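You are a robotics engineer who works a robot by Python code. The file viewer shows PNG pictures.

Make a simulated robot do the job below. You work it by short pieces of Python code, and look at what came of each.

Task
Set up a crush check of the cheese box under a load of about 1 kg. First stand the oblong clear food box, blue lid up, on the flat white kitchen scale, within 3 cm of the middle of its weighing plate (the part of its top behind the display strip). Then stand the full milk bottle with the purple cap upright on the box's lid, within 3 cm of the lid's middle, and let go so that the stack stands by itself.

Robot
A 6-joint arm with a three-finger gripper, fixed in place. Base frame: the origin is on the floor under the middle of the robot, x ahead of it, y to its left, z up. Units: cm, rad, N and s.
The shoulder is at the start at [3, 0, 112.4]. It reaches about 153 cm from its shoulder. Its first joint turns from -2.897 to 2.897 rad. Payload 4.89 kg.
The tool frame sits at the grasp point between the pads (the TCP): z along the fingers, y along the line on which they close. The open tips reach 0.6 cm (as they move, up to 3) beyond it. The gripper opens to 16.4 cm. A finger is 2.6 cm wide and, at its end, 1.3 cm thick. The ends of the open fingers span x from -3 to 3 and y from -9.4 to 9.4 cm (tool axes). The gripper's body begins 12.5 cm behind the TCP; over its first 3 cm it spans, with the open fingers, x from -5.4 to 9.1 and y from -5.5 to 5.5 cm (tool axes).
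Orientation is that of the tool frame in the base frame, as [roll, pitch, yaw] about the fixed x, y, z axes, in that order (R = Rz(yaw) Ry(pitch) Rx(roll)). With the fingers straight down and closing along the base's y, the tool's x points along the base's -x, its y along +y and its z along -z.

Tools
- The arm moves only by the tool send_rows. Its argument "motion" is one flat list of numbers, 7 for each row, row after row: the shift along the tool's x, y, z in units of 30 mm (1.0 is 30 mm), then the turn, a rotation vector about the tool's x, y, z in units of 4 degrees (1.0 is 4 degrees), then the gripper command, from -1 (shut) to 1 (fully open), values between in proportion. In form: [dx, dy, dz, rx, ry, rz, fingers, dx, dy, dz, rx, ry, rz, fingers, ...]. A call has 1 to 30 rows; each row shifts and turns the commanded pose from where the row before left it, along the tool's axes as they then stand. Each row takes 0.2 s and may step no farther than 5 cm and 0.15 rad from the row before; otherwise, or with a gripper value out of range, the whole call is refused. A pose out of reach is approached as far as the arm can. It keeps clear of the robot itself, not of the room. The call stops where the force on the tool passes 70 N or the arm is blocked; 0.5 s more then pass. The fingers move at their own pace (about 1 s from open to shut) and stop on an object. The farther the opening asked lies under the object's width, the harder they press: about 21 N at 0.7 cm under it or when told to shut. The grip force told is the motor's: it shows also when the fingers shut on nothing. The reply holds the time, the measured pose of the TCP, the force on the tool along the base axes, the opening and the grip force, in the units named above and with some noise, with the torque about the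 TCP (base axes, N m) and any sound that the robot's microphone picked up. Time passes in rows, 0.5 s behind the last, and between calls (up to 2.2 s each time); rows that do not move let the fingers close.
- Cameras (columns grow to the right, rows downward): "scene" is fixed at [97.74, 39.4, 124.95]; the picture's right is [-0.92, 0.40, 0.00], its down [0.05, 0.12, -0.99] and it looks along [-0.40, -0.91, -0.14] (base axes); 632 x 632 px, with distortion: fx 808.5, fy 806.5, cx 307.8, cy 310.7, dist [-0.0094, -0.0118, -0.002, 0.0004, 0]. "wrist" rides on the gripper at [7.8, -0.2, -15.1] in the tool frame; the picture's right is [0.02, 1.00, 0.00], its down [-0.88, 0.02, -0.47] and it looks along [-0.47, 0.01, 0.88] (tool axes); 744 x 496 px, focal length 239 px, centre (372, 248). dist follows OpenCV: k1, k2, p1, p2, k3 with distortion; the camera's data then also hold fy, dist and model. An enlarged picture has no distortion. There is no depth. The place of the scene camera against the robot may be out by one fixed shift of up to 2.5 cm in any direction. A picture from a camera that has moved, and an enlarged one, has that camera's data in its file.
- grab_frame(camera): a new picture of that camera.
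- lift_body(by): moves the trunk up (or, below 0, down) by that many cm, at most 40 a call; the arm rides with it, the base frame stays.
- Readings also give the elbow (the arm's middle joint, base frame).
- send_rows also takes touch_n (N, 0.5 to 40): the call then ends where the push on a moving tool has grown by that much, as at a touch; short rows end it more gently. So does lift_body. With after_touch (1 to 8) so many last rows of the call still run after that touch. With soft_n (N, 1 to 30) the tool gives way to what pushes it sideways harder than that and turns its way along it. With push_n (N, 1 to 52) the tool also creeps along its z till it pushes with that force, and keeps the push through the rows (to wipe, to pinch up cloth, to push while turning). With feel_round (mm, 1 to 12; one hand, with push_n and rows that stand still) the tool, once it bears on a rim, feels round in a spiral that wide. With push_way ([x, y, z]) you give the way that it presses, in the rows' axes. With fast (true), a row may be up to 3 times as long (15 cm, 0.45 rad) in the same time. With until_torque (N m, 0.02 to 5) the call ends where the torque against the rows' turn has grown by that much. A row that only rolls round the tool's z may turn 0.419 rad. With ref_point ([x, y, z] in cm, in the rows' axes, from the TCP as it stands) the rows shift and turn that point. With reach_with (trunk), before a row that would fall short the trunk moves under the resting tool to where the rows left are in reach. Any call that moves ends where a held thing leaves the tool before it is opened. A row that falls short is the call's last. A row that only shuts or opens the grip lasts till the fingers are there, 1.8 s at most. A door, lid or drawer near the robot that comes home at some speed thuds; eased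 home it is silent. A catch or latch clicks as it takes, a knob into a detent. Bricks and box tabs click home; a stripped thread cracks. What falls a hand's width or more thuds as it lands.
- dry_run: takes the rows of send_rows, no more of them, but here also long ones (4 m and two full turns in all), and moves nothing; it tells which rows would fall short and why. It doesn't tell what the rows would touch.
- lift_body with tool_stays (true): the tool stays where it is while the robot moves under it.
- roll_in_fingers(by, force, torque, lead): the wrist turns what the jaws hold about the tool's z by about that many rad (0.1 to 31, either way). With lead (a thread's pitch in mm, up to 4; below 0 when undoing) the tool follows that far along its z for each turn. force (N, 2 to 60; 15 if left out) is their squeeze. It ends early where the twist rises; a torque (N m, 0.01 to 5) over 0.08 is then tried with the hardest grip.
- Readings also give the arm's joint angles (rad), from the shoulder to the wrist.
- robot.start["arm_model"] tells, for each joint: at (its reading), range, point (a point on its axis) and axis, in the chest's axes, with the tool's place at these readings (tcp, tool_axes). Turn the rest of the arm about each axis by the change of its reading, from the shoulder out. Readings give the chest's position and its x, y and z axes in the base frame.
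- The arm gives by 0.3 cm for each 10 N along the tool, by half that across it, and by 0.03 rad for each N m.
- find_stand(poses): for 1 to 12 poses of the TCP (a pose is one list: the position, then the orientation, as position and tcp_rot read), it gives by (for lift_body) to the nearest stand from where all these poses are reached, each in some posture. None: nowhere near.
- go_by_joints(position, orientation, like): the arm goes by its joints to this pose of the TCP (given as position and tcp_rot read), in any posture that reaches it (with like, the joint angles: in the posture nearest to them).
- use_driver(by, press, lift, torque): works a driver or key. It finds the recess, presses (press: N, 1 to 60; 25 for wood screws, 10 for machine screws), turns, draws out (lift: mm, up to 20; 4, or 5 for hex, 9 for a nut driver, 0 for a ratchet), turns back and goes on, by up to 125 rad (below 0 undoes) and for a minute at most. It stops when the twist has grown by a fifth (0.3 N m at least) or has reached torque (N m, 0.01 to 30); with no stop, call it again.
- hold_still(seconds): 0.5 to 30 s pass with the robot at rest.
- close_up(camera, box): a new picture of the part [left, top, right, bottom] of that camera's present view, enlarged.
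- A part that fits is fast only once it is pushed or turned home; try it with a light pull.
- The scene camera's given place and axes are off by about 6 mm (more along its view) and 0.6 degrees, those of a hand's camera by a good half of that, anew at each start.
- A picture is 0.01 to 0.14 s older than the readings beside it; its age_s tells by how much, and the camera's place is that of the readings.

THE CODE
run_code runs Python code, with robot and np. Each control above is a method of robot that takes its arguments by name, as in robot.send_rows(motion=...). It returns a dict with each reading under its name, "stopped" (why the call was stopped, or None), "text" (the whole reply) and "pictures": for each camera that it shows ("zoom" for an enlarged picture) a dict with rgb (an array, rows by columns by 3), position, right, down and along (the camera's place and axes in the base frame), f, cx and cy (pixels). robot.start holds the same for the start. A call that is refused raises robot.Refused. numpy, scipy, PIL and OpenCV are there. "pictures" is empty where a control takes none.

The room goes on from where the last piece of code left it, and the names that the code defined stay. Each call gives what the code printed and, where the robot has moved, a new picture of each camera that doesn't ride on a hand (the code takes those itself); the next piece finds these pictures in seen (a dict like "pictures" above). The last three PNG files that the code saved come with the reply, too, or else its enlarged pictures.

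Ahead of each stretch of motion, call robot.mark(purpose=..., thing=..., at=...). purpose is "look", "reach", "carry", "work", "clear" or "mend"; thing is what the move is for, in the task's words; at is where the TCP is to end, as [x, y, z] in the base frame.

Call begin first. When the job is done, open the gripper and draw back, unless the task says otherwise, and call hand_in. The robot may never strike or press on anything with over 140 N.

Request:
begin()

```text
The code runs in /workdir/runs/start0.
t: 0.0
position: [69.31, 0.64, 130.66]
tcp_rot: [3.141, 0.0, 3.141]
ft_force: [-0.2, 0.6, -0.2]
torque: [-0.01, -0.03, -0.02]
width: 16.37
gripper_force: 0.1
joint angles: [-0.009, 0.045, 0.0, 1.777, 0.0, 1.571, 0.009]
elbow: [5.87, 0.2, 171.66]
trunk travel left (down, up): [-17.1, 21.9]
chest position: [-0.0, 0.05, 112.39]
chest axes: [[1.0, -0.0002, 0.0], [0.0002, 1.0, 0.0], [0.0, 0.0, 1.0]]
at 0 s; pictures: scene
```

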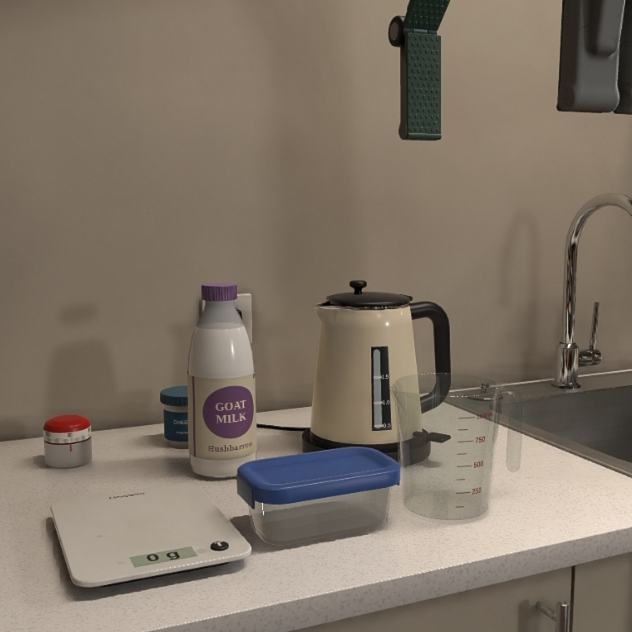

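```python
from PIL import Image
print(robot.start.keys())
print(robot.start['arm_model'])
for k,v in robot.start['pictures'].items():
    print(k,{a:b for a,b in v.items() if a!='rgb'})
w=robot.grab_frame(camera='wrist')
print(w['text'])
W0=w['pictures']['wrist']
print({a:b for a,b in W0.items() if a!='rgb'})
Image.fromarray(W0['rgb']).resize((1488,992),Image.LANCZOS).save('w0.png')
z=robot.close_up(camera='scene',box=[30,400,270,620])
Z1=z['pictures']['zoom']
print({a:b for a,b in Z1.items() if a!='rgb'},Z1['rgb'].shape)
Image.fromarray(Z1['rgb']).save('z1.png')
z=robot.close_up(camera='scene',box=[220,400,420,580])
Z2=z['pictures']['zoom']
print({a:b for a,b in Z2.items() if a!='rgb'},Z2['rgb'].shape)
Image.fromarray(Z2['rgb']).save('z2.png')
```

```text
dict_keys(['stopped', 'text', 't', 'position', 'tcp_rot', 'ft_force', 'torque', 'width', 'gripper_force', 'joint angles', 'elbow', 'trunk travel left (down, up)', 'chest position', 'chest axes', 'pictures', 'arm_model'])
{'at': [-0.00942, 0.04573, 0.0, 1.77762, 0.0, 1.5708, 0.0096], 'range': [[-2.86234, 2.86234], [-0.90757, 1.46608], [0.0, 0.0], [0.48869, 2.9147], [-2.86234, 2.86234], [-2.00713, 2.00713], [-3.00197, 3.00197]], 'point': [[3.0, 0.0, -17.8], [3.0, 0.0, 0.0], [3.81, 0.01, 17.77], [5.71, 0.02, 59.22], [59.26, 0.53, 47.98], [69.26, 0.62, 47.98], [69.26, 0.62, 41.48]], 'axis': [[0.0, 0.0, -1.0], [0.0, 0.0, 0.0], [0.0, 0.0, 0.0], [0.0, 0.0, 0.0], [1.0, 0.0094, 0.0], [-0.0094, 1.0, -0.0001], [0.0, -0.0001, -1.0]], 'slides': [False, False, False, False, False, False, False], 'tcp': [69.26, 0.62, 18.28], 'tool_axes': [[-1.0, 0.0002, 0.0], [0.0002, 1.0, -0.0001], [0.0, -0.0001, -1.0]]}
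scene {'position': array([ 97.74,  39.4 , 124.95]), 'right': array([-0.9163,  0.4004,  0.    ]), 'down': array([ 0.0542,  0.1241, -0.9908]), 'along': array([-0.3968, -0.9079, -0.1354]), 'f': 808.5, 'cx': 307.8, 'cy': 310.7, 'fy': 806.5, 'dist': array([-0.0094, -0.0118, -0.002 ,  0.0004,  0.    ]), 'model': 'radial', 'age_s': 0.065}
wrist {'position': array([ 61.5 ,   0.36, 145.85]), 'right': array([-0.0194,  0.9998,  0.001 ]), 'down': array([0.8811, 0.0166, 0.4727]), 'along': array([ 0.4726,  0.0101, -0.8813]), 'f': 239.4, 'cx': 372.0, 'cy': 248.0, 'age_s': 0.042}
taken
{'position': array([ 61.5 ,   0.36, 145.85]), 'right': array([-0.0194,  0.9998,  0.001 ]), 'down': array([0.8811, 0.0166, 0.4727]), 'along': array([ 0.4726,  0.0101, -0.8813]), 'f': 239.4, 'cx': 372.0, 'cy': 248.0, 'age_s': 0.042}
{'position': array([ 97.74,  39.4 , 124.95]), 'right': array([-0.9163,  0.4004,  0.    ]), 'down': array([ 0.0542,  0.1241, -0.9908]), 'along': array([-0.3968, -0.9079, -0.1354]), 'f': 2115.5, 'cx': 730.9, 'cy': -209.7, 'age_s': 0.065} (632, 632, 3)
{'position': array([ 97.74,  39.4 , 124.95]), 'right': array([-0.9163,  0.4004,  0.    ]), 'down': array([ 0.0542,  0.1241, -0.9908]), 'along': array([-0.3968, -0.9079, -0.1354]), 'f': 2548.0, 'cx': 277.5, 'cy': -252.1, 'age_s': 0.065} (632, 632, 3)
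at 0 s; pictures: w0.png, z1.png, z2.png
```

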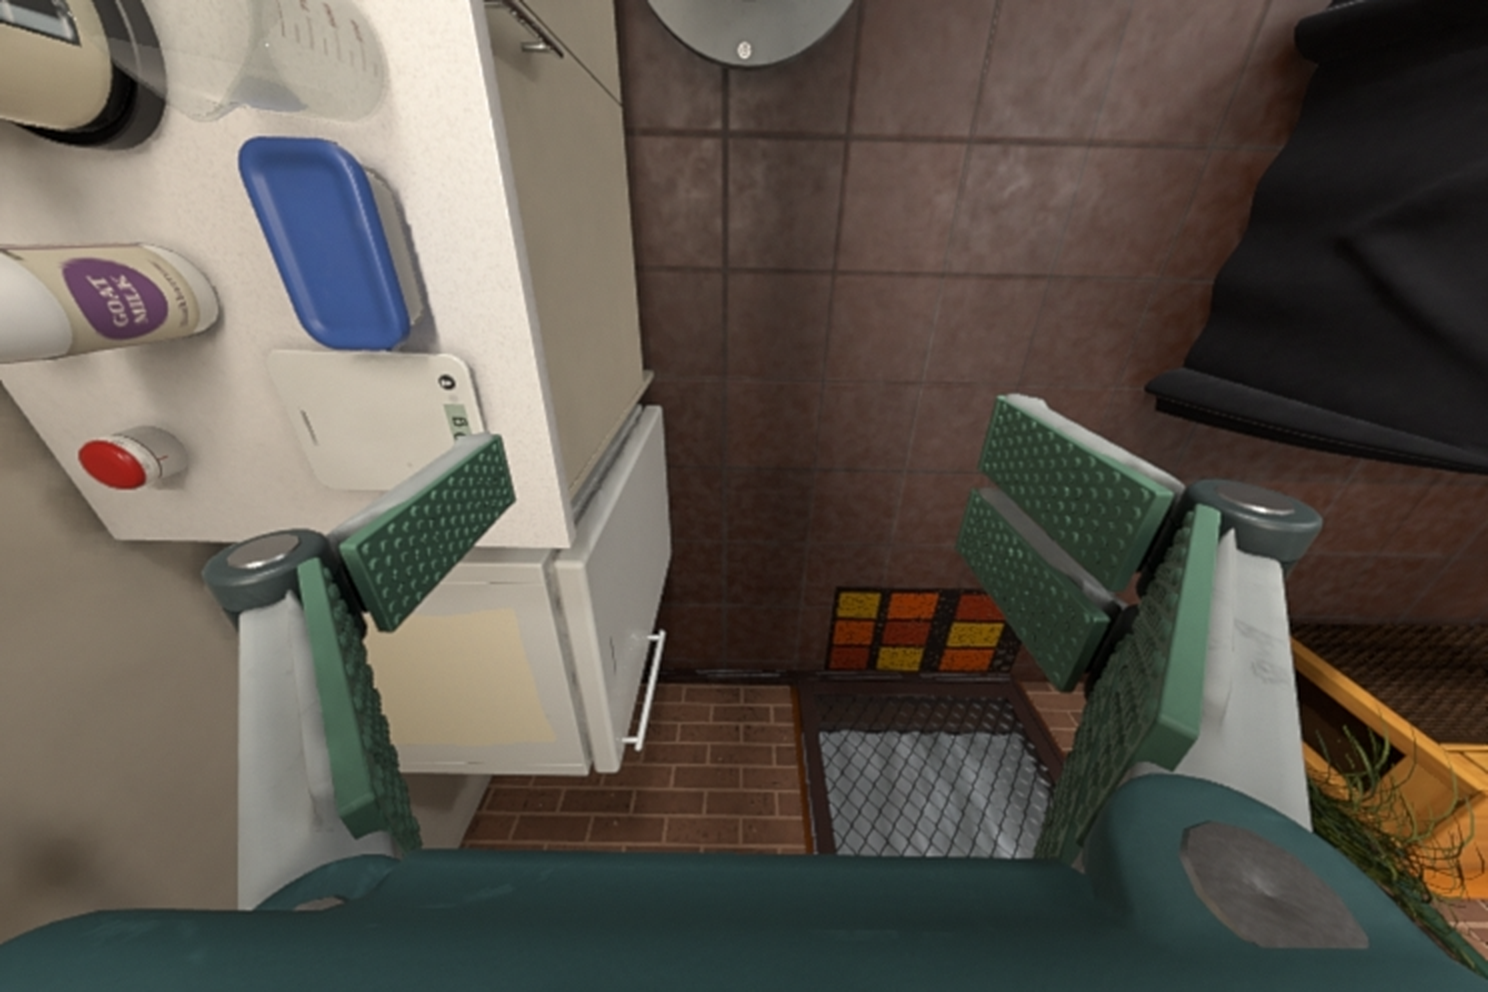

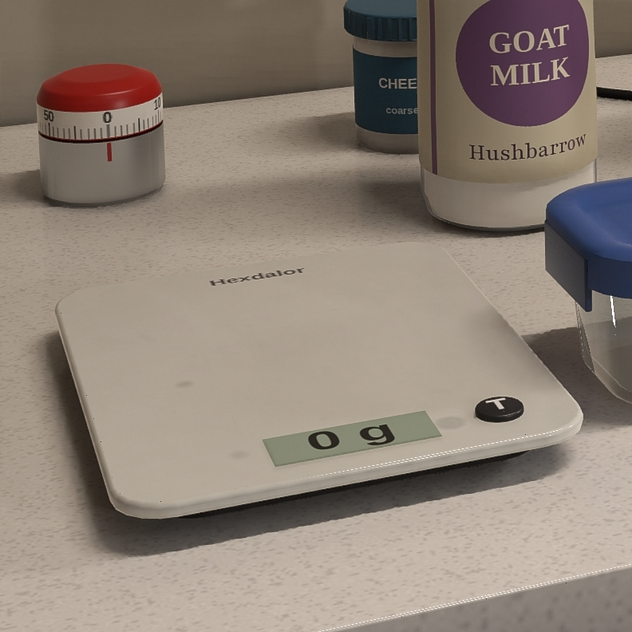

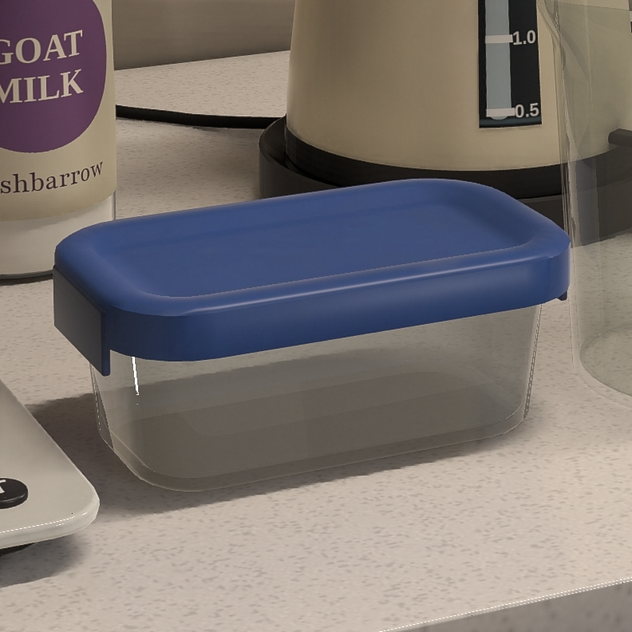

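```python
def cu(cam,box,name):
    z=robot.close_up(camera=cam,box=box)['pictures']['zoom']
    Image.fromarray(z['rgb']).save(name)
    print(name,z['rgb'].shape,z['f'],z['cx'],z['cy'])
    return z
WA=cu('wrist',[100,55,240,195],'wa.png')
WB=cu('wrist',[120,160,270,270],'wb.png')
SA=cu('scene',[120,270,340,490],'sa.png')
```

```text
wa.png (496, 744, 3) 848.0 1087.7 683.8
wb.png (496, 744, 3) 1079.3 1170.1 396.8
sa.png (632, 632, 3) 2311.3 538.9 116.4
at 0 s; pictures: wa.png, wb.png, sa.png
```

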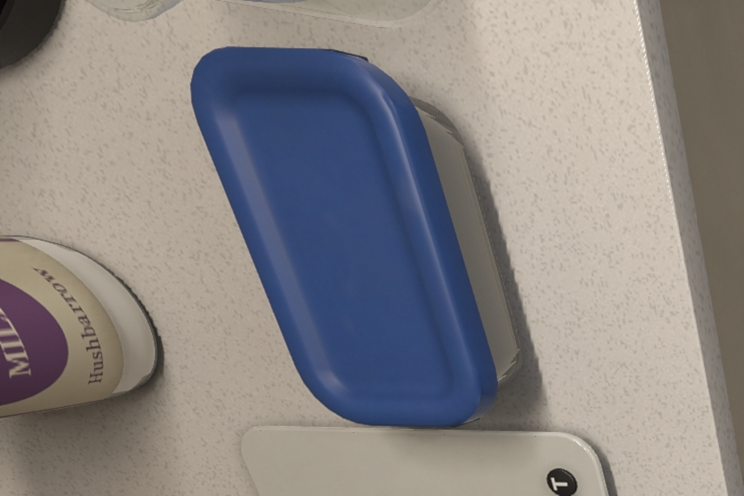

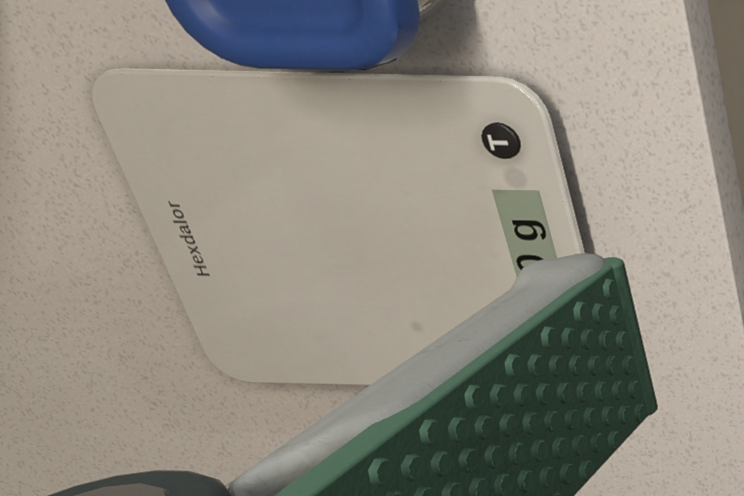

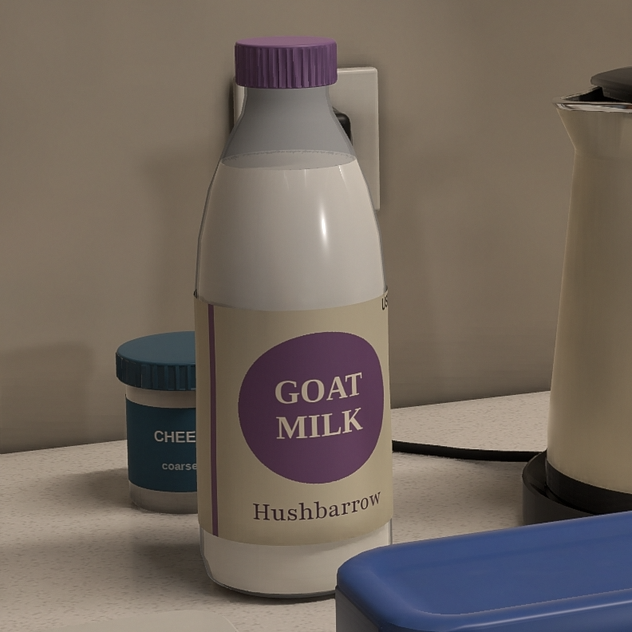

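```python
import cv2
def ray(P,u,v):
    fy=P.get('fy',P['f'])
    x=(u-P['cx'])/P['f']; y=(v-P['cy'])/fy
    if 'dist' in P:
        K=np.array([[P['f'],0,P['cx']],[0,fy,P['cy']],[0,0,1.]])
        x,y=cv2.undistortPoints(np.array([[[u,v]]],float),K,np.array(P['dist'],float))[0,0]
    d=np.array(P['right'])*x+np.array(P['down'])*y+np.array(P['along'])
    return np.array(P['position'],float),d/np.linalg.norm(d)
def tri(*obs):
    A=np.zeros((3,3));b=np.zeros(3);rs=[]
    for P,u,v in obs:
        o,d=ray(P,u,v);M=np.eye(3)-np.outer(d,d);A+=M;b+=M@o;rs.append((o,M))
    X=np.linalg.solve(A,b)
    return X.round(2),[(M@(X-o)).round(2) for o,M in rs]
def onz(P,u,v,z):
    o,d=ray(P,u,v);return (o+d*(z-o[2])/d[2]).round(2)
def proj(P,X):
    X=np.atleast_2d(X)-np.array(P['position'])
    z=X@np.array(P['along']);x=X@np.array(P['right'])/z;y=X@np.array(P['down'])/z
    if 'dist' in P:
        k1,k2,p1,p2,k3=P['dist'];r2=x*x+y*y;c=1+k1*r2+k2*r2*r2+k3*r2**3
        x,y=x*c+2*p1*x*y+p2*(r2+2*x*x),y*c+p1*(r2+2*y*y)+2*p2*x*y
    return np.stack([x*P['f']+P['cx'],y*P.get('fy',P['f'])+P['cy']],1)
S0=robot.start['pictures']['scene']
for n,a,b in [('T',(Z1,499,405),(WB,499,141)),('dispBR',(Z1,427,411),(WB,492,190)),('dispFR',(Z1,441,436),(WB,540,191)),('stain',(Z1,184,384),(WB,417,326)),('H',(Z1,213,283),(WB,203,273)),('r',(Z1,304,268),(WB,174,202)),('timer',(Z1,100,73),(W0,54,232)),('Hush',(SA,258,513),(WA,96,378))]:
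    print(n,tri(a,b))
```

```text
T (array([ 76.06, -32.67,  91.95]), [array([ 0.34, -0.21,  0.22]), array([-0.34,  0.21, -0.22])])
dispBR (array([ 78.57, -33.76,  91.78]), [array([ 0.4 , -0.24,  0.28]), array([-0.4 ,  0.24, -0.28])])
dispFR (array([ 78.65, -31.38,  91.78]), [array([ 0.35, -0.21,  0.23]), array([-0.35,  0.21, -0.23])])
stain (array([ 86.37, -40.04,  91.72]), [array([ 0.37, -0.19,  0.32]), array([-0.37,  0.19, -0.32])])
H (array([ 83.46, -50.46,  91.69]), [array([ 0.39, -0.19,  0.35]), array([-0.39,  0.19, -0.35])])
r (array([ 79.52, -50.28,  91.82]), [array([ 0.38, -0.2 ,  0.32]), array([-0.38,  0.2 , -0.32])])
timer (array([ 85.22, -71.38,  95.84]), [array([ 0.21, -0.08,  0.22]), array([-0.21,  0.08, -0.22])])
Hush (array([ 69.84, -56.54,  93.97]), [array([ 0.36, -0.2 ,  0.28]), array([-0.36,  0.2 , -0.28])])
at 0 s; pictures: none, as the robot has not moved
```

```python
SF=cu('scene',[350,0,500,150],'sf.png')
WF=cu('wrist',[140,200,290,330],'wf.png')
SG=cu('scene',[360,340,560,540],'sg.png')
for p in [[69.31+1.3,0.64-8.2,130.06],[69.31-1.3,0.64-8.2,130.06]]:
    print(proj(SF,p),proj(WF,p))
```

```text
sf.png (632, 632, 3) 3396.0 -176.5 1307.9
wf.png (496, 744, 3) 913.3 971.0 183.1
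sg.png (632, 632, 3) 2535.4 -162.6 -92.2
[[213.7167857  511.46843178]] [[562.66131454 204.81928806]]
[[356.77577727 517.85284737]] [[535.71750751  82.6864501 ]]
at 0 s; pictures: sf.png, wf.png, sg.png
```

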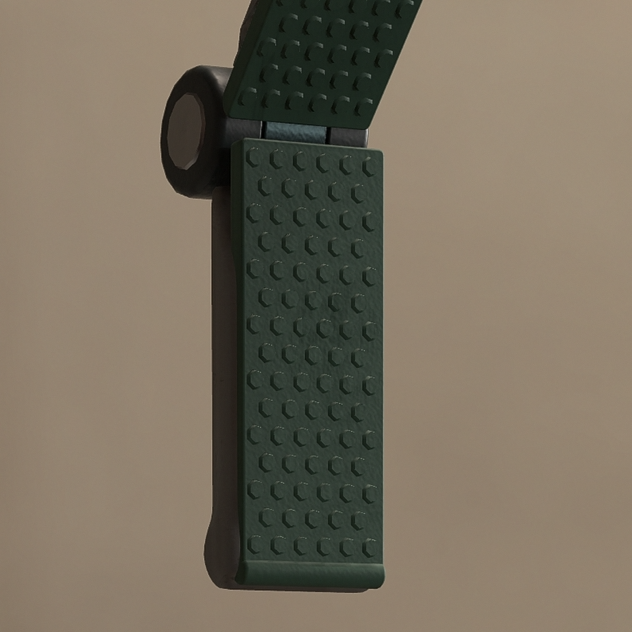

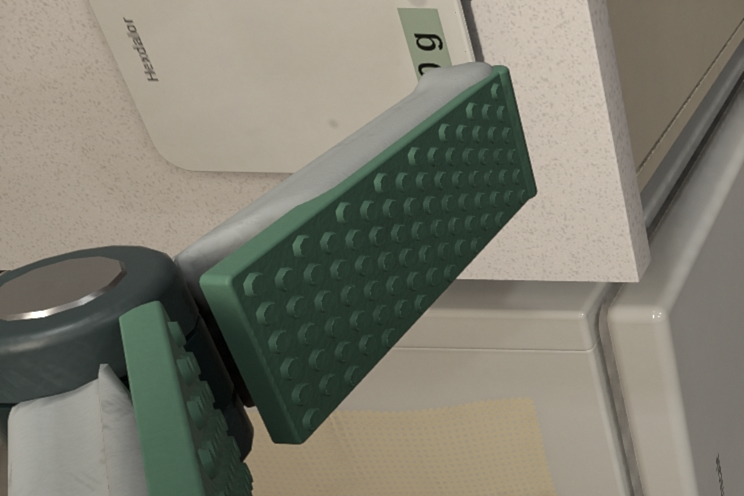

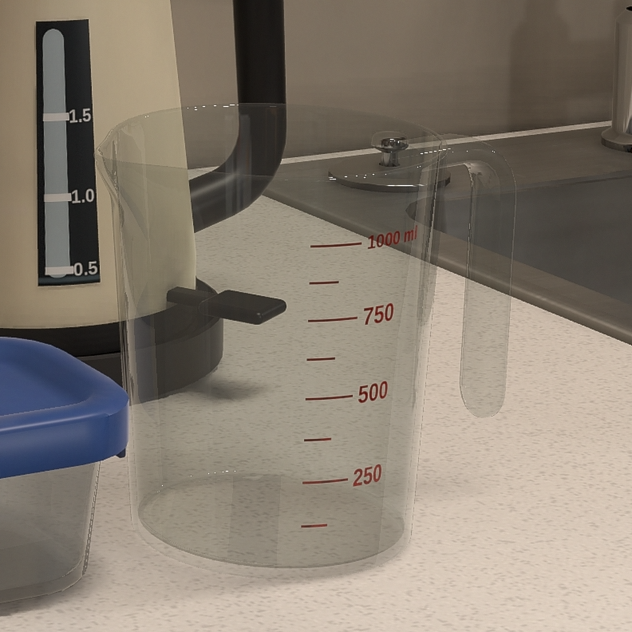

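```python
ST=cu('scene',[0,0,320,320],'st.png')
SF2=cu('scene',[502,0,632,130],'sf2.png')
WG=cu('wrist',[40,0,220,120],'wg.png')
```

```text
st.png (632, 632, 3) 1589.9 607.4 613.1
sf2.png (632, 632, 3) 3910.5 -939.2 1507.3
wg.png (496, 744, 3) 989.4 1372.3 1025.1
at 0 s; pictures: st.png, sf2.png, wg.png
```

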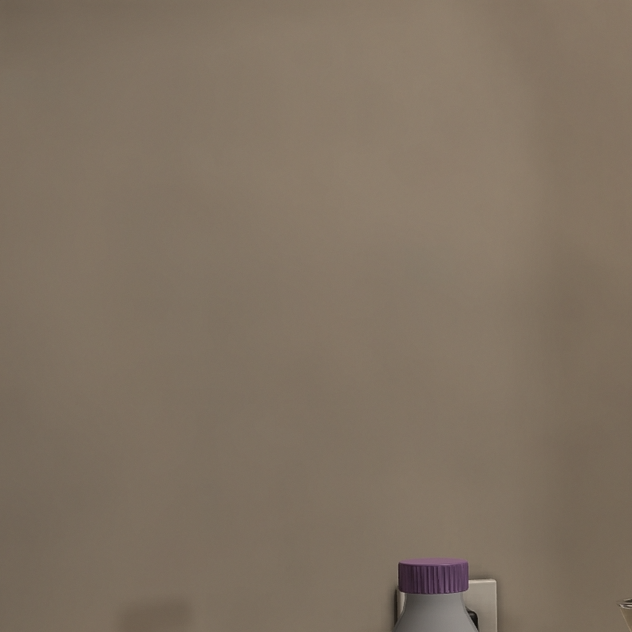

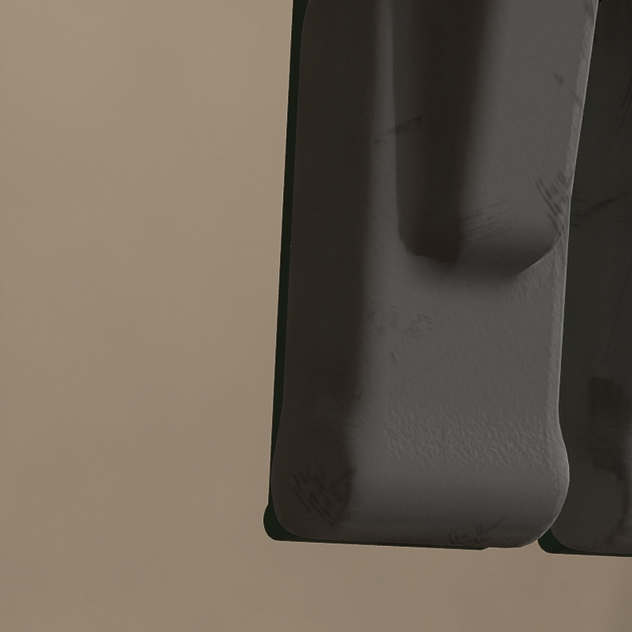

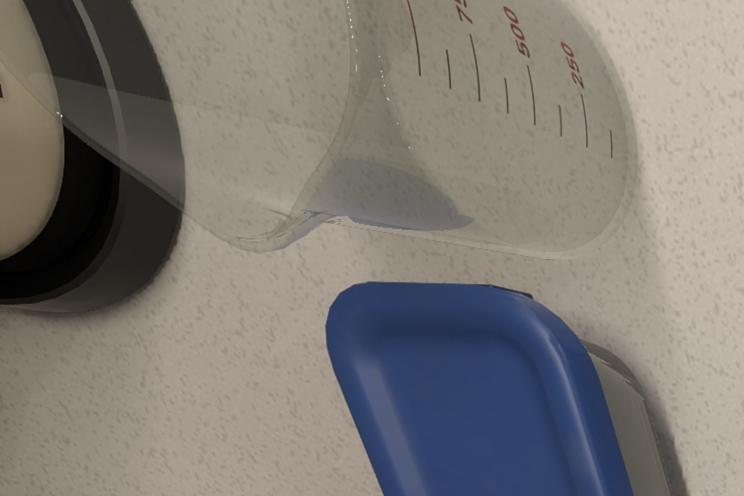

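```python
from scipy.spatial.transform import Rotation as Rot
from scipy.optimize import least_squares
R0=Rot.from_euler('xyz',robot.start['tcp_rot']).as_matrix();p0=np.array(robot.start['position'])
for P in (W0,WA,WB,WF,WG): P['cam']='wrist';P['R']=R0
for P in (S0,Z1,Z2,SA,SF,SF2,SG,ST): P['cam']='scene'
def corr(P,c):
    Q=dict(P)
    if P['cam']=='scene': t=c[0:3];r=Rot.from_rotvec(c[3:6]).as_matrix()
    else: t=P['R']@c[6:9];r=Rot.from_rotvec(P['R']@c[9:12]).as_matrix()
    Q['position']=np.array(P['position'])+t
    for k in('right','down','along'):Q[k]=r@np.array(P[k])
    return Q
M={'T':[(Z1,499,405),(WB,499,141)],'dispBR':[(Z1,427,411),(WB,492,190)],'dispFR':[(Z1,441,436),(WB,540,191)],'stain':[(Z1,184,384),(WB,417,326)],'H':[(Z1,213,283),(WB,203,273)],'r':[(Z1,304,268),(WB,174,202)],'Hush':[(SA,260,513),(WA,96,378)],
'j1000':[(SG,311,246),(WG,420,75)],'j750':[(SG,308,321),(WG,480,101)],'j500':[(SG,305,399),(WG,535,124)],'j250':[(SG,303,483),(WG,587,147)],'j125':[(SG,301,526),(WG,612,157)]}
K=[(p0+R0@[-1.3,-8.2,.6],SF,241,586),(p0+R0@[1.3,-8.2,.6],SF,384,589),(p0+R0@[-3,8.2,.6],SF2,264,538),(p0+R0@[.4,8.2,.6],SF2,539,551),(p0+R0@[-1.3,-8.2,.6],WF,537,193),(p0+R0@[1.3,-8.2,.6],WF,508,67)]
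sig=np.array([1.4]*3+[.007]*3+[.25]*3+[.004]*3)
def ba(M,K):
    names=list(M);x0=np.concatenate([np.zeros(12)]+[tri(*M[n])[0] for n in names])
    def res(x):
        c=x[:12];r=[c/sig]
        for i,n in enumerate(names):
            X=x[12+3*i:15+3*i]
            for P,u,v in M[n]: r.append((proj(corr(P,c),X)[0]-[u,v])/max(1.5,P['f']*0.001))
        for X,P,u,v in K:
            r.append((proj(corr(P,c),X)[0]-[u,v])/(P['f']*0.15/np.linalg.norm(X-P['position'])))
        return np.concatenate(r)
    s=least_squares(res,x0)
    print('cost',s.cost,'c',s.x[:12].round(4),'maxres',np.abs(s.fun).max())
    return s.x[:12],{n:s.x[12+3*i:15+3*i].round(2) for i,n in enumerate(names)}
C,PT=ba(M,K)
for n in PT:print(n,PT[n])
```

```text
cost 3.3506265558161306 c [ 0.6383  0.0224  0.8404 -0.0042  0.0009 -0.0016 -0.2923  0.2849  0.1516
 -0.0016 -0.0009 -0.0017] maxres 1.1692354420710307
T [ 76.46 -31.72  93.26]
dispBR [ 78.94 -32.81  93.07]
dispFR [ 79.01 -30.48  93.05]
stain [ 86.63 -38.97  92.99]
H [ 83.76 -49.08  93.05]
r [ 79.89 -48.86  93.21]
Hush [ 70.37 -54.71  95.5 ]
j1000 [ 50.67 -29.9  103.42]
j750 [ 50.61 -30.05 100.78]
j500 [ 50.52 -30.2   97.99]
j250 [ 50.45 -30.36  94.98]
j125 [ 50.4  -30.43  93.41]
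at 0 s; pictures: none, as the robot has not moved
```

```python
from scipy.spatial import ConvexHull
def bluemask(P):
    a=cv2.GaussianBlur(P['rgb'],(3,3),0).astype(int)
    m=((a[...,2]-a[...,0])>8).astype(np.uint8)
    n,l,st,_=cv2.connectedComponentsWithStats(m)
    return (l==1+np.argmax(st[1:,4])).astype(np.uint8)
def contour(m,step=6):
    c=max(cv2.findContours(m,cv2.RETR_EXTERNAL,cv2.CHAIN_APPROX_NONE)[0],key=len)[:,0].astype(float)
    h,w=m.shape
    c=c[(c[:,0]>1)&(c[:,1]>1)&(c[:,0]<w-2)&(c[:,1]<h-2)]
    return c[::step]
def rrect(cx,cy,yaw,L,W,r,z,n=10):
    pts=[]
    for k,(sx,sy) in enumerate([(1,1),(-1,1),(-1,-1),(1,-1)]):
        a=np.linspace(0,np.pi/2,n)+k*np.pi/2
        pts.append(np.stack([sx*(L/2-r)+r*np.cos(a),sy*(W/2-r)+r*np.sin(a)],1))
    p=np.concatenate(pts)@np.array([[np.cos(yaw),np.sin(yaw)],[-np.sin(yaw),np.cos(yaw)]])+[cx,cy]
    return np.c_[p,np.full(len(p),z)]
def lidpts(q):
    cx,cy,yaw,L,W,r,z,h=q
    return np.concatenate([rrect(cx,cy,yaw,L-0.8,W-0.8,r-.4,z),rrect(cx,cy,yaw,L,W,r,z-.4),rrect(cx,cy,yaw,L,W,r,z-h)])
def hulldist(uv,c):
    e=ConvexHull(uv).equations
    return (c@e[:,:2].T+e[:,2]).max(1)
views=[(corr(P,C),contour(bluemask(P))) for P in (WA,Z2)]
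s=least_squares(lambda q:np.concatenate([hulldist(proj(P,lidpts(q)),c) for P,c in views]),[65,-35,0,17,9,2.5,97,1.7],loss='soft_l1')
LID=s.x;print(LID.round(2),np.abs(s.fun).mean())
def draw(P,ptsl,name):
    im=P['rgb'].copy()
    for pts in ptsl: cv2.polylines(im,[proj(P,pts).round().astype(np.int32)],True,(0,255,0),1)
    Image.fromarray(im).save(name)
for (P,c),n in zip(views,['a.png','b.png']): draw(P,np.split(lidpts(LID),3),n)
Wc=corr(WB,C);Zc=corr(Z1,C)
print('scale w',[onz(Wc,u,v,93.05) for u,v in [(120,69),(490,77),(96,110),(205,345),(260,382),(360,385),(550,130),(577,245)]])
print('scale s',[onz(Zc,u,v,93.05) for u,v in [(58,315),(105,480),(160,505),(550,430),(570,398),(460,260),(90,287),(410,243),(263,439),(275,466)]])
Sc=corr(SA,C);Wa=corr(WA,C)
for z in (90.5,91,91.5):
    print(z,'bottle front',onz(Sc,295,599,z),onz(Wa,160,345,z),'box bottom',onz(corr(Z2,C),200,491,z),onz(Wa,520,350,z))
```

```text
[ 6.372e+01 -3.655e+01  1.000e-02  1.686e+01  9.740e+00  2.970e+00
  9.805e+01  1.730e+00] 1.567885986249979
scale w [array([ 73.4 , -48.85,  93.05]), array([ 73.41, -31.41,  93.05]), array([ 75.38, -50.85,  93.05]), array([ 87.95, -50.64,  93.05]), array([ 90.15, -48.54,  93.05]), array([ 90.23, -43.13,  93.05]), array([ 75.9 , -29.19,  93.05]), array([ 81.83, -29.29,  93.05])]
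scale s [array([ 90.23, -47.98,  93.05]), array([ 90.45, -31.78,  93.05]), array([ 89.02, -29.15,  93.05]), array([ 75.29, -29.41,  93.05]), array([ 73.71, -31.73,  93.05]), array([ 73.28, -47.52,  93.05]), array([ 88.62, -50.72,  93.05]), array([ 74.72, -50.54,  93.05]), array([ 84.87, -32.83,  93.05]), array([ 84.93, -30.5 ,  93.05])]
90.5 bottle front [ 68.05 -57.14  90.5 ] [ 69.24 -55.35  90.5 ] box bottom [ 68.58 -34.89  90.5 ] [ 69.07 -33.63  90.5 ]
91 bottle front [ 68.48 -55.77  91.  ] [ 69.17 -54.84  91.  ] box bottom [ 69.   -33.84  91.  ] [ 69.   -33.32  91.  ]
91.5 bottle front [ 68.91 -54.41  91.5 ] [ 69.1  -54.33  91.5 ] box bottom [ 69.43 -32.79  91.5 ] [ 68.94 -33.01  91.5 ]
at 0 s; pictures: a.png, b.png
```

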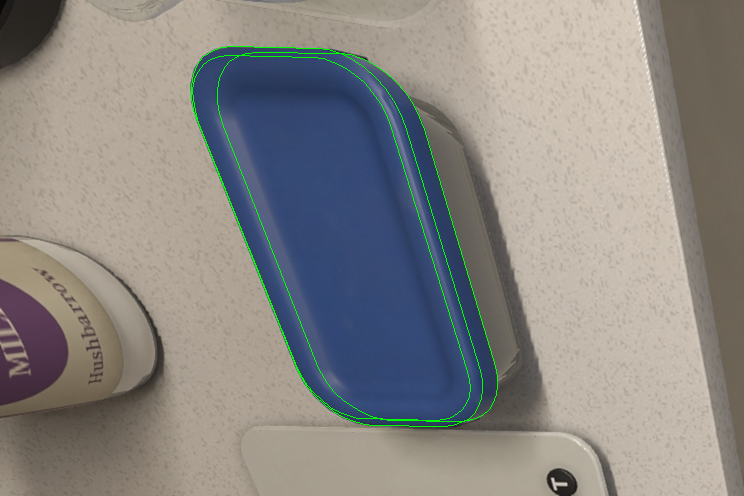

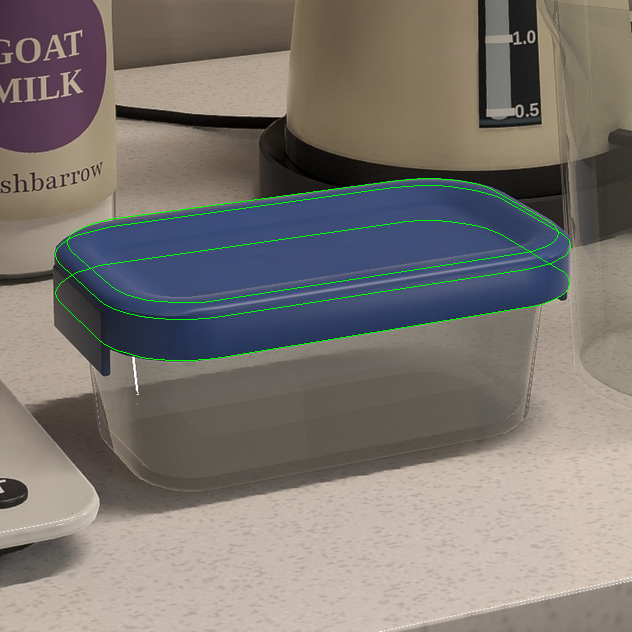

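```python
from scipy.spatial.transform import Slerp
def Rdown(yaw=0): return Rot.from_euler('z',yaw).as_matrix()@np.diag([-1.,1,-1])
def g_of(w): return float(np.clip(w/16.4*2-1,-1,1))
st={'p':p0.copy(),'R':R0.copy(),'g':1.0}
def bez(ctrl,n=400):
    t=np.linspace(0,1,n)[:,None];P=[np.array(c,float)[None]*np.ones((n,1)) for c in ctrl]
    while len(P)>1:P=[(1-t)*a+t*b for a,b in zip(P[:-1],P[1:])]
    return P[0]
def plan(curve,n,R=None,g=None,rs=(0,1),gs=(0,1)):
    L=np.r_[0,np.cumsum(np.linalg.norm(np.diff(curve,axis=0),axis=1))]
    t=np.arange(1,n+1)/n;s=(1-np.cos(np.pi*t))/2
    ps=np.stack([np.interp(s*L[-1],L,curve[:,k]) for k in range(3)],1)
    R=st['R'] if R is None else R;g=st['g'] if g is None else g
    f=lambda a:np.clip((s-a[0])/(a[1]-a[0]),0,1)
    Rs=Slerp([0,1],Rot.from_matrix([st['R'],R]))(f(rs)).as_matrix()
    return list(zip(ps,Rs,st['g']+(g-st['g'])*f(gs)))
def rows(poses):
    p,R=st['p'],st['R'];out=[]
    for q,Q,g in poses:
        out+=list(R.T@(q-p)/3)+list(Rot.from_matrix(R.T@Q).as_rotvec()/np.radians(4))+[g];p,R=q,Q
    return [float(x) for x in out]
def go(poses,**kw):
    r=robot.send_rows(motion=rows(poses),**kw);print(r['text'])
    st['p'],st['R'],st['g']=np.array(poses[-1][0]),poses[-1][1],float(poses[-1][2])
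    if r['stopped']: st['p']=np.array(r['position'])
    st['last']=r
    return r
def wrist(name=None):
    P=robot.grab_frame(camera='wrist')['pictures']['wrist'];P['cam']='wrist';P['R']=st['R'].copy()
    if name:Image.fromarray(P['rgb']).resize((1488,992),Image.LANCZOS).save(name)
    return P
def cu(cam,box,name):
    z=robot.close_up(camera=cam,box=box)['pictures']['zoom'];z['cam']=cam;z['R']=st['R'].copy()
    Image.fromarray(z['rgb']).save(name);return z
print(robot.find_stand(poses=[[63.7,-36.5,97,3.1416,0,3.1416],[81.85,-42.2,98.5,3.1416,0,3.1416],[68,-58.4,114,3.1416,0,3.1416],[81.85,-42.2,126,3.1416,0,3.1416]])['text'])
pl=plan(bez([st['p'],[66,-22,129],[63.7,-36.55,122],[63.7,-36.55,107]]),17,R=Rdown(0.01),g=g_of(14))
d=robot.dry_run(motion=rows(pl));print(d['text'])
print(np.linalg.norm(np.diff([p[0] for p in pl],axis=0),axis=1).max())
```

```text
by: 0.0
every row is in reach
4.534674789177659
at 0 s; pictures: scene
```

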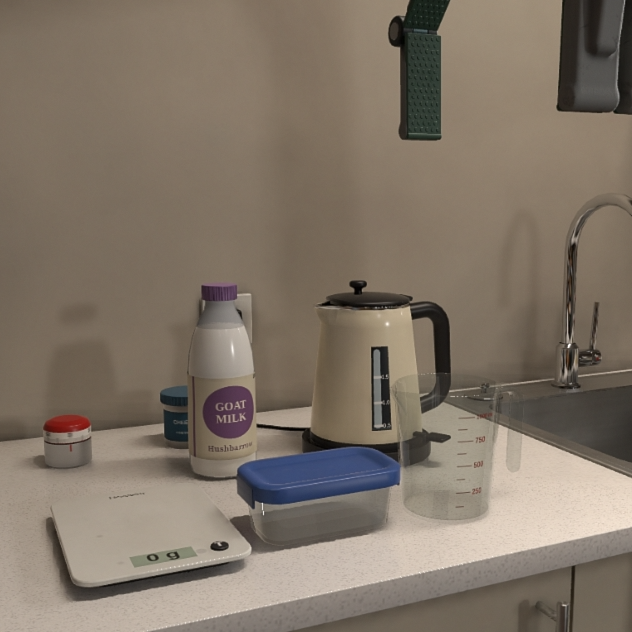

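```python
robot.mark(purpose='reach',thing='oblong clear food box',at=[63.7,-36.55,97])
r=go(pl)
W1=wrist('w1.png')
W1a=cu('wrist',[250,100,490,300],'w1a.png')
W1b=cu('wrist',[270,220,440,350],'w1b.png')
```

```text
t: 4.0
position: [63.66, -36.62, 107.07]
tcp_rot: [-3.138, 0.0, -3.135]
ft_force: [0.2, -0.2, -0.1]
torque: [-0.01, -0.03, 0.0]
width: 13.87
gripper_force: 0.1
joint angles: [0.543, 0.288, 0.0, 2.206, -0.003, 1.569, -0.55]
elbow: [17.51, -8.66, 168.9]
joints allow a turn about the tool's z of: [3.491, -2.443]
trunk travel left (down, up): [-17.1, 21.9]
chest position: [-0.01, 0.05, 112.39]
chest axes: [[1.0, 0.0, 0.0001], [0.0, 1.0, 0.0], [-0.0001, 0.0, 1.0]]
at 4 s; pictures: scene, w1.png, w1a.png, w1b.png
```

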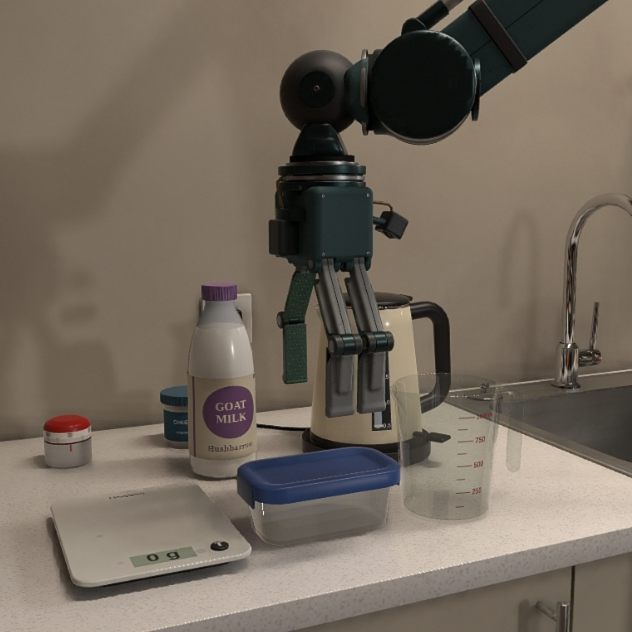

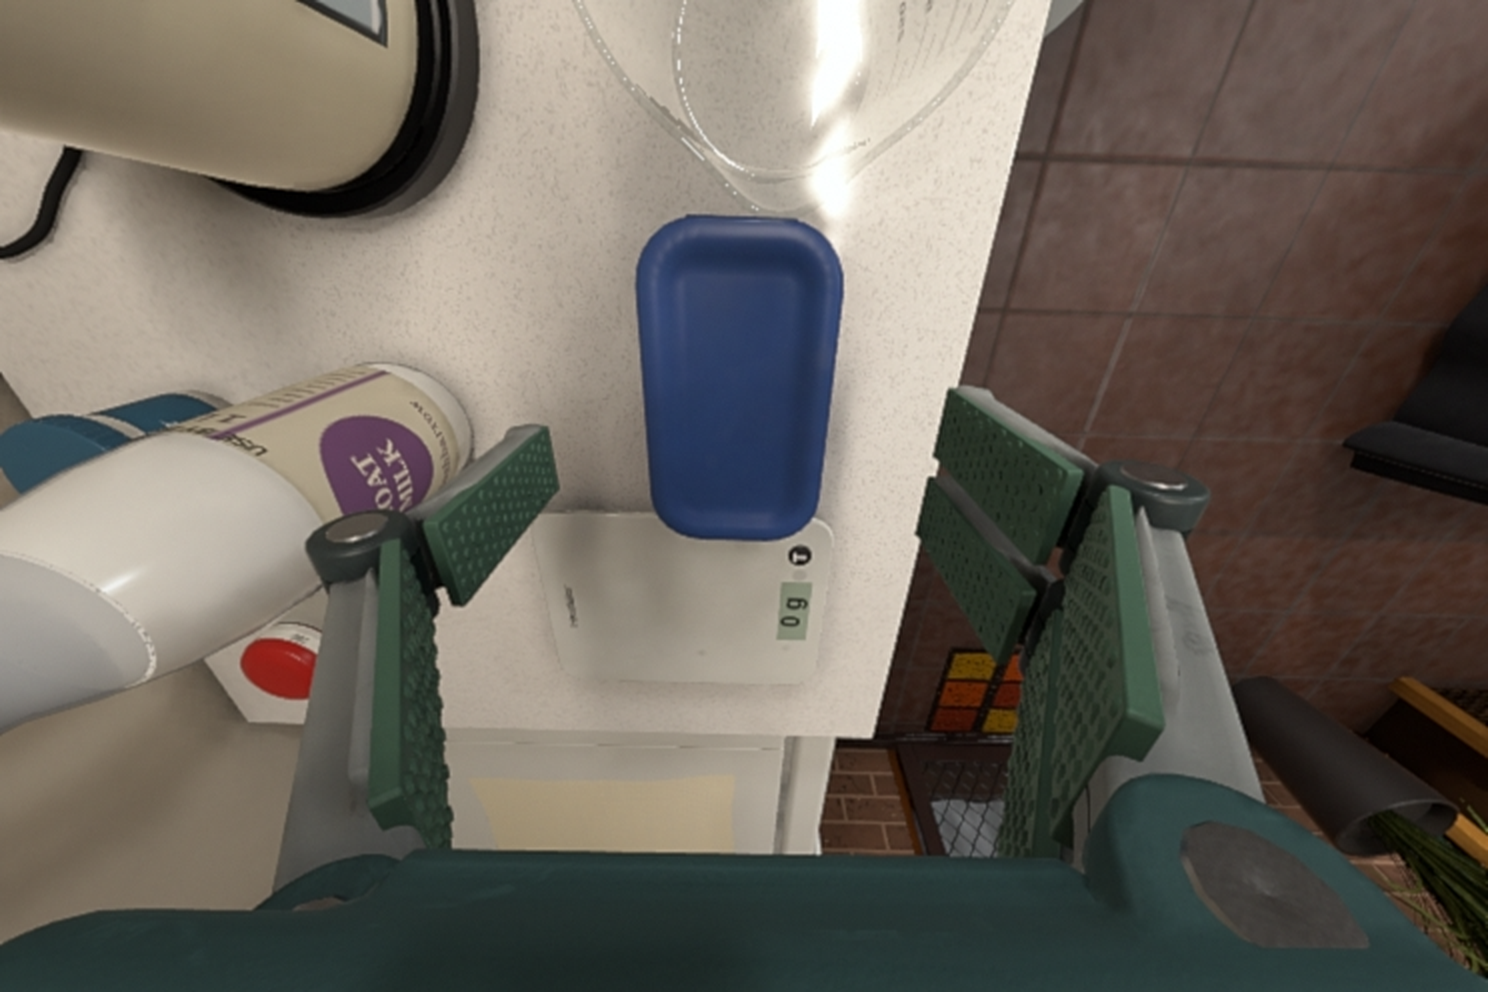

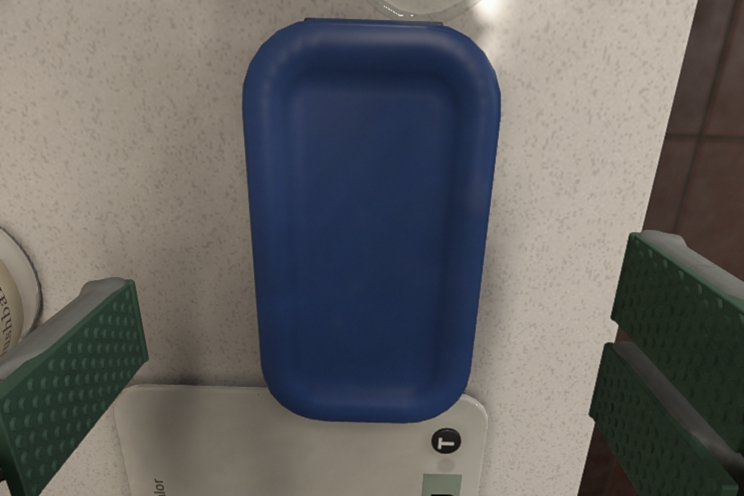

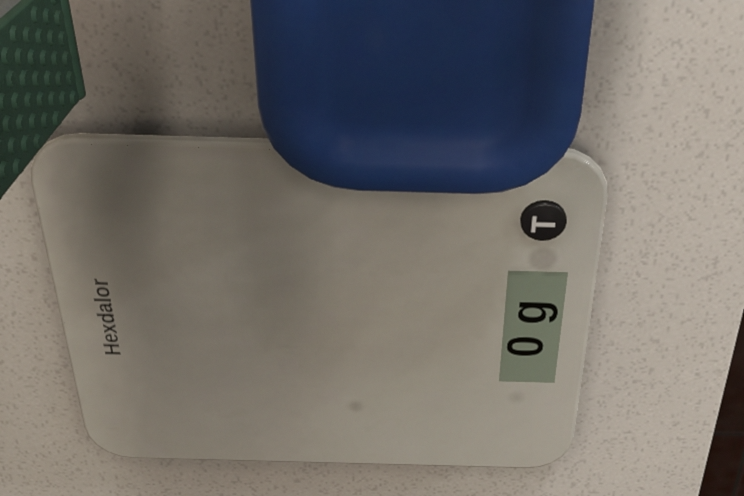

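```python
M['T'].append((W1b,544,222));M['dispBR'].append((W1b,508,271));M['dispFR'].append((W1b,568,272));M['stain'].append((W1b,356,406));M['H'].append((W1b,113,351));M['r'].append((W1b,100,280))
M['dispBL']=[(Z1,263,439),(W1b,499,381)];M['dispFL']=[(Z1,275,466),(W1b,555,382)]
C,PT=ba(M,K)
for n in PT:print(n,PT[n])
views=[(corr(P,C),contour(bluemask(P))) for P in (WA,Z2,W1a)]
s=least_squares(lambda q:np.concatenate([hulldist(proj(P,lidpts(q)),c) for P,c in views]),LID,loss='soft_l1')
np.set_printoptions(suppress=True)
LID=s.x;print(LID.round(3),np.abs(s.fun).mean())
Wc=corr(W1b,C)
print([onz(Wc,u,v,PT['stain'][2]) for u,v in [(90,136),(260,140),(34,185),(85,425),(135,457),(520,466),(575,430),(606,195)]])
print('spout',tri((corr(SG,C),97,150),(corr(W1,C),388,106),(corr(WG,C),255,250)))
```

```text
cost 8.07276546441185 c [ 0.4909  0.1511  0.804  -0.0074 -0.0021  0.0029 -0.2787  0.3613  0.2557
  0.0065 -0.0013 -0.0044] maxres 1.6172947207513748
T [ 76.6  -32.12  93.23]
dispBR [ 79.13 -33.28  93.03]
dispFR [ 79.16 -30.9   93.  ]
stain [ 86.87 -39.41  93.01]
H [ 84.03 -49.62  93.1 ]
r [ 80.16 -49.55  93.17]
Hush [ 70.58 -55.39  95.51]
j1000 [ 50.71 -30.33 103.37]
j750 [ 50.64 -30.51 100.72]
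j500 [ 50.56 -30.69  97.92]
j250 [ 50.48 -30.87  94.88]
j125 [ 50.44 -30.96  93.3 ]
dispBL [ 85.1  -33.26  93.04]
dispFL [ 85.11 -30.87  93.02]
[ 63.874 -36.975   0.006  16.914   9.717   2.986  98.094   1.804] 1.3517457484344728
[array([ 73.58, -49.09,  93.01]), array([ 73.51, -42.83,  93.01]), array([ 75.83, -51.53,  93.01]), array([ 88.59, -51.51,  93.01]), array([ 90.55, -49.52,  93.01]), array([ 90.34, -31.95,  93.01]), array([ 87.93, -29.69,  93.01]), array([ 75.41, -29.84,  93.01])]
spout (array([ 55.7 , -35.85, 105.89]), [array([-0.1 ,  0.08, -0.1 ]), array([ 0.13,  0.03, -0.  ]), array([-0.04, -0.11,  0.1 ])])
at 4 s; pictures: none, as the robot has not moved
```

```python
robot.mark(purpose='reach',thing='oblong clear food box',at=[63.9,-36.85,96.8])
pl=plan(bez([st['p'],[63.9,-36.85,103],[63.9,-36.85,96.8]]),8,g=g_of(12.5))
r=go(pl)
if not r['stopped']:
    r=go([(st['p'],st['R'],g_of(8.5))]*2)
W2=wrist('w2.png')
S2=cu('scene',[200,340,440,580],'s2.png')
```

```text
t: 6.1
position: [63.86, -36.85, 96.82]
tcp_rot: [-3.138, 0.002, -3.135]
ft_force: [-0.5, -1.2, -0.5]
torque: [-0.01, -0.04, 0.02]
width: 12.66
gripper_force: 0.0
joint angles: [0.543, 0.414, 0.0, 2.393, -0.003, 1.567, -0.552]
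elbow: [23.44, -12.29, 166.89]
joints allow a turn about the tool's z of: [3.491, -2.443]
trunk travel left (down, up): [-17.1, 21.9]
chest position: [-0.0, 0.05, 112.4]
chest axes: [[1.0, 0.0, 0.0], [0.0, 1.0, 0.0], [0.0, 0.0, 1.0]]
t: 7.2
position: [63.86, -36.85, 96.82]
tcp_rot: [-3.136, 0.002, -3.135]
ft_force: [1.1, 1.3, 0.4]
mean force: [0.14, -0.01, 0.11]
torque: [-0.05, 0.01, -0.01]
width: 9.68
gripper_force: 20.1
joint angles: [0.543, 0.414, 0.0, 2.393, -0.003, 1.567, -0.55]
elbow: [23.44, -12.29, 166.89]
joints allow a turn about the tool's z of: [3.491, -2.443]
trunk travel left (down, up): [-17.1, 21.9]
chest position: [-0.0, 0.05, 112.39]
chest axes: [[1.0, 0.0, 0.0], [0.0, 1.0, 0.0], [0.0, 0.0, 1.0]]
at 7 s; pictures: scene, w2.png, s2.png
```

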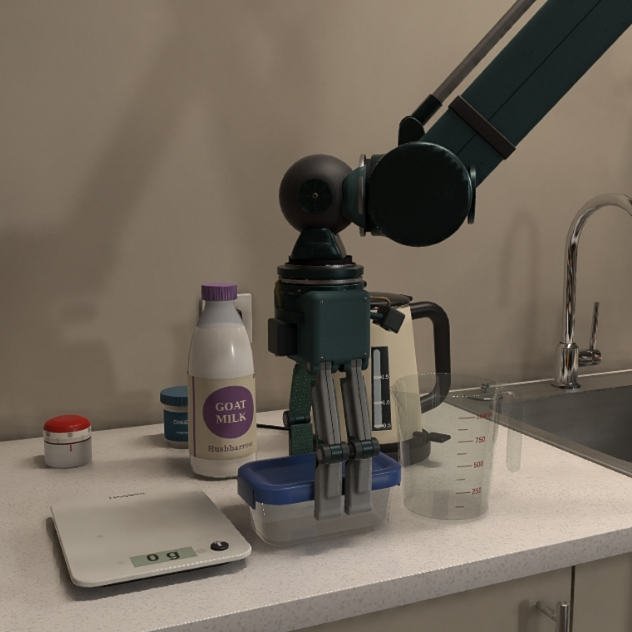

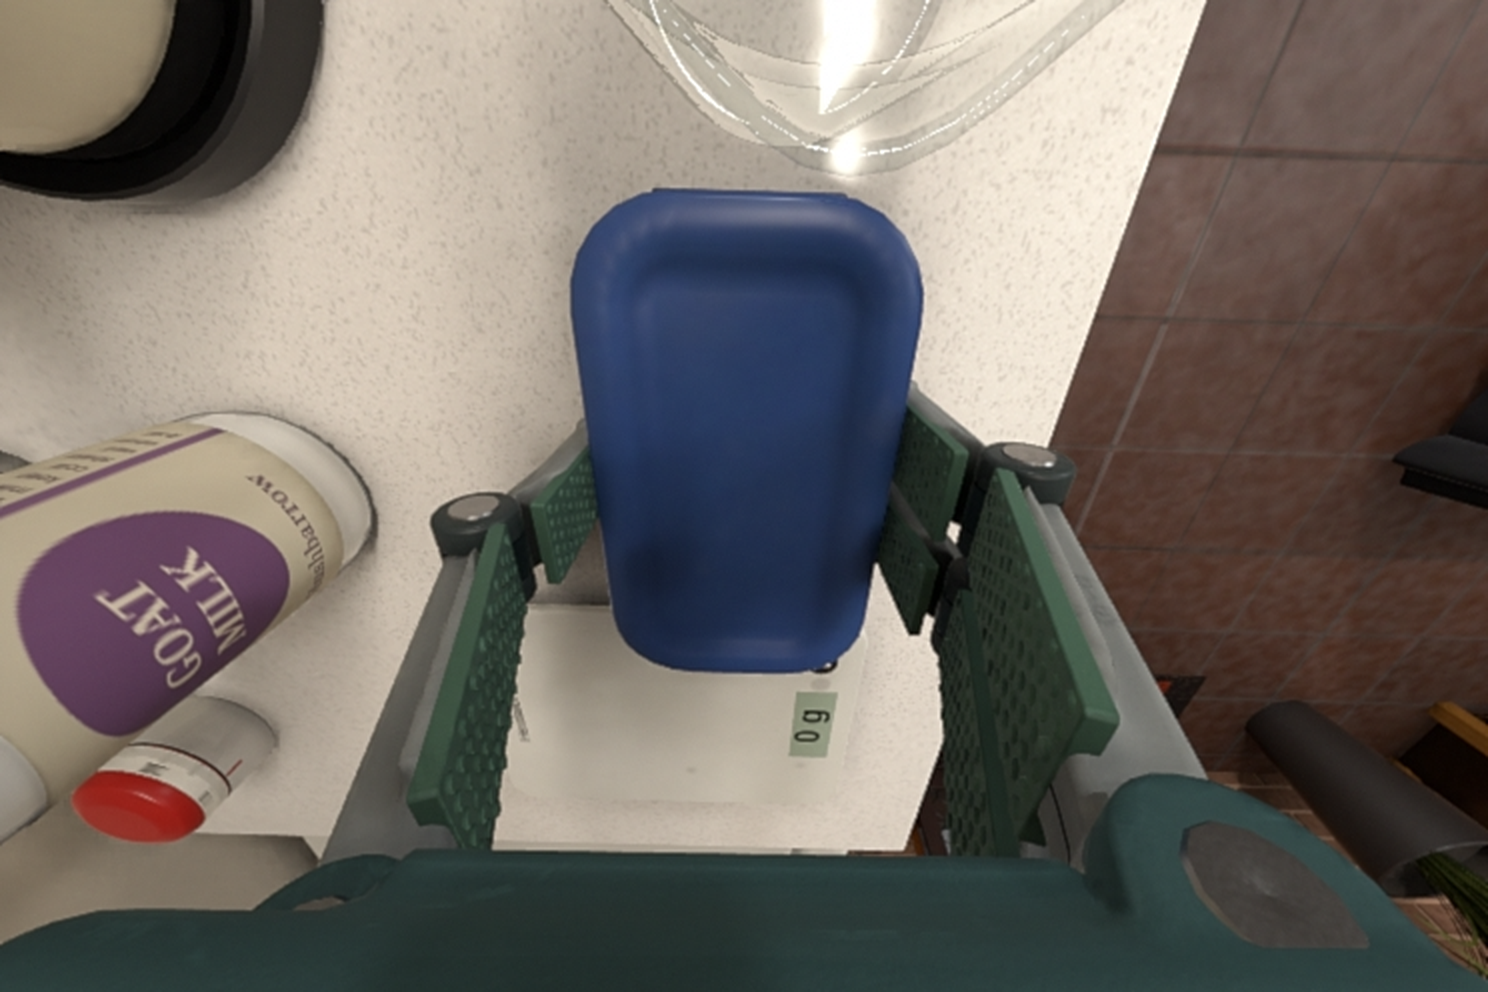

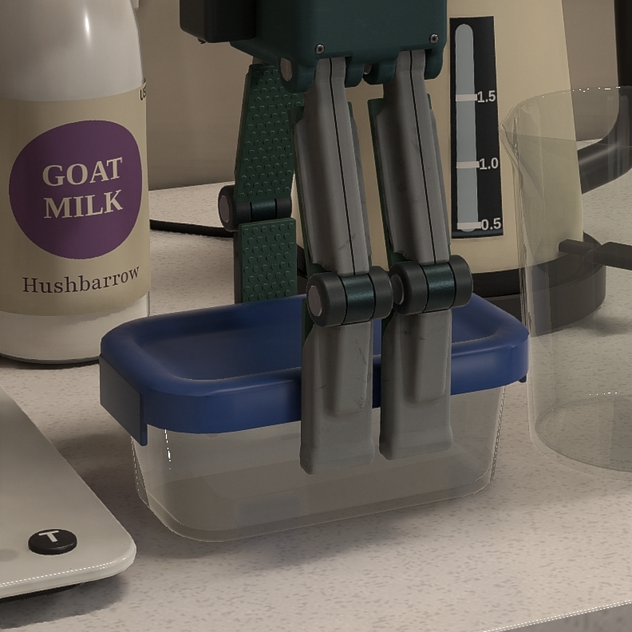

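```python
robot.mark(purpose='carry',thing='oblong clear food box',at=[82.0,-42.6,98.45])
pl=plan(bez([st['p'],[65.5,-36.9,106],[82,-42.6,107],[82,-42.6,99.6]]),14)
r=go(pl)
W3=wrist('w3.png')
S3=cu('scene',[30,380,270,620],'s3.png')
```

```text
t: 10.5
position: [81.96, -42.67, 99.69]
tcp_rot: [-3.138, 0.002, -3.135]
ft_force: [0.2, 0.1, 0.1]
torque: [0.01, 0.0, 0.01]
width: 9.68
gripper_force: 21.2
joint angles: [0.494, 0.623, 0.0, 2.176, -0.003, 1.567, -0.501]
elbow: [33.48, -16.54, 160.38]
joints allow a turn about the tool's z of: [3.491, -2.443]
trunk travel left (down, up): [-17.1, 21.9]
chest position: [-0.01, 0.05, 112.39]
chest axes: [[1.0, 0.0, 0.0001], [0.0, 1.0, 0.0], [-0.0001, 0.0, 1.0]]
at 10 s; pictures: scene, w3.png, s3.png
```

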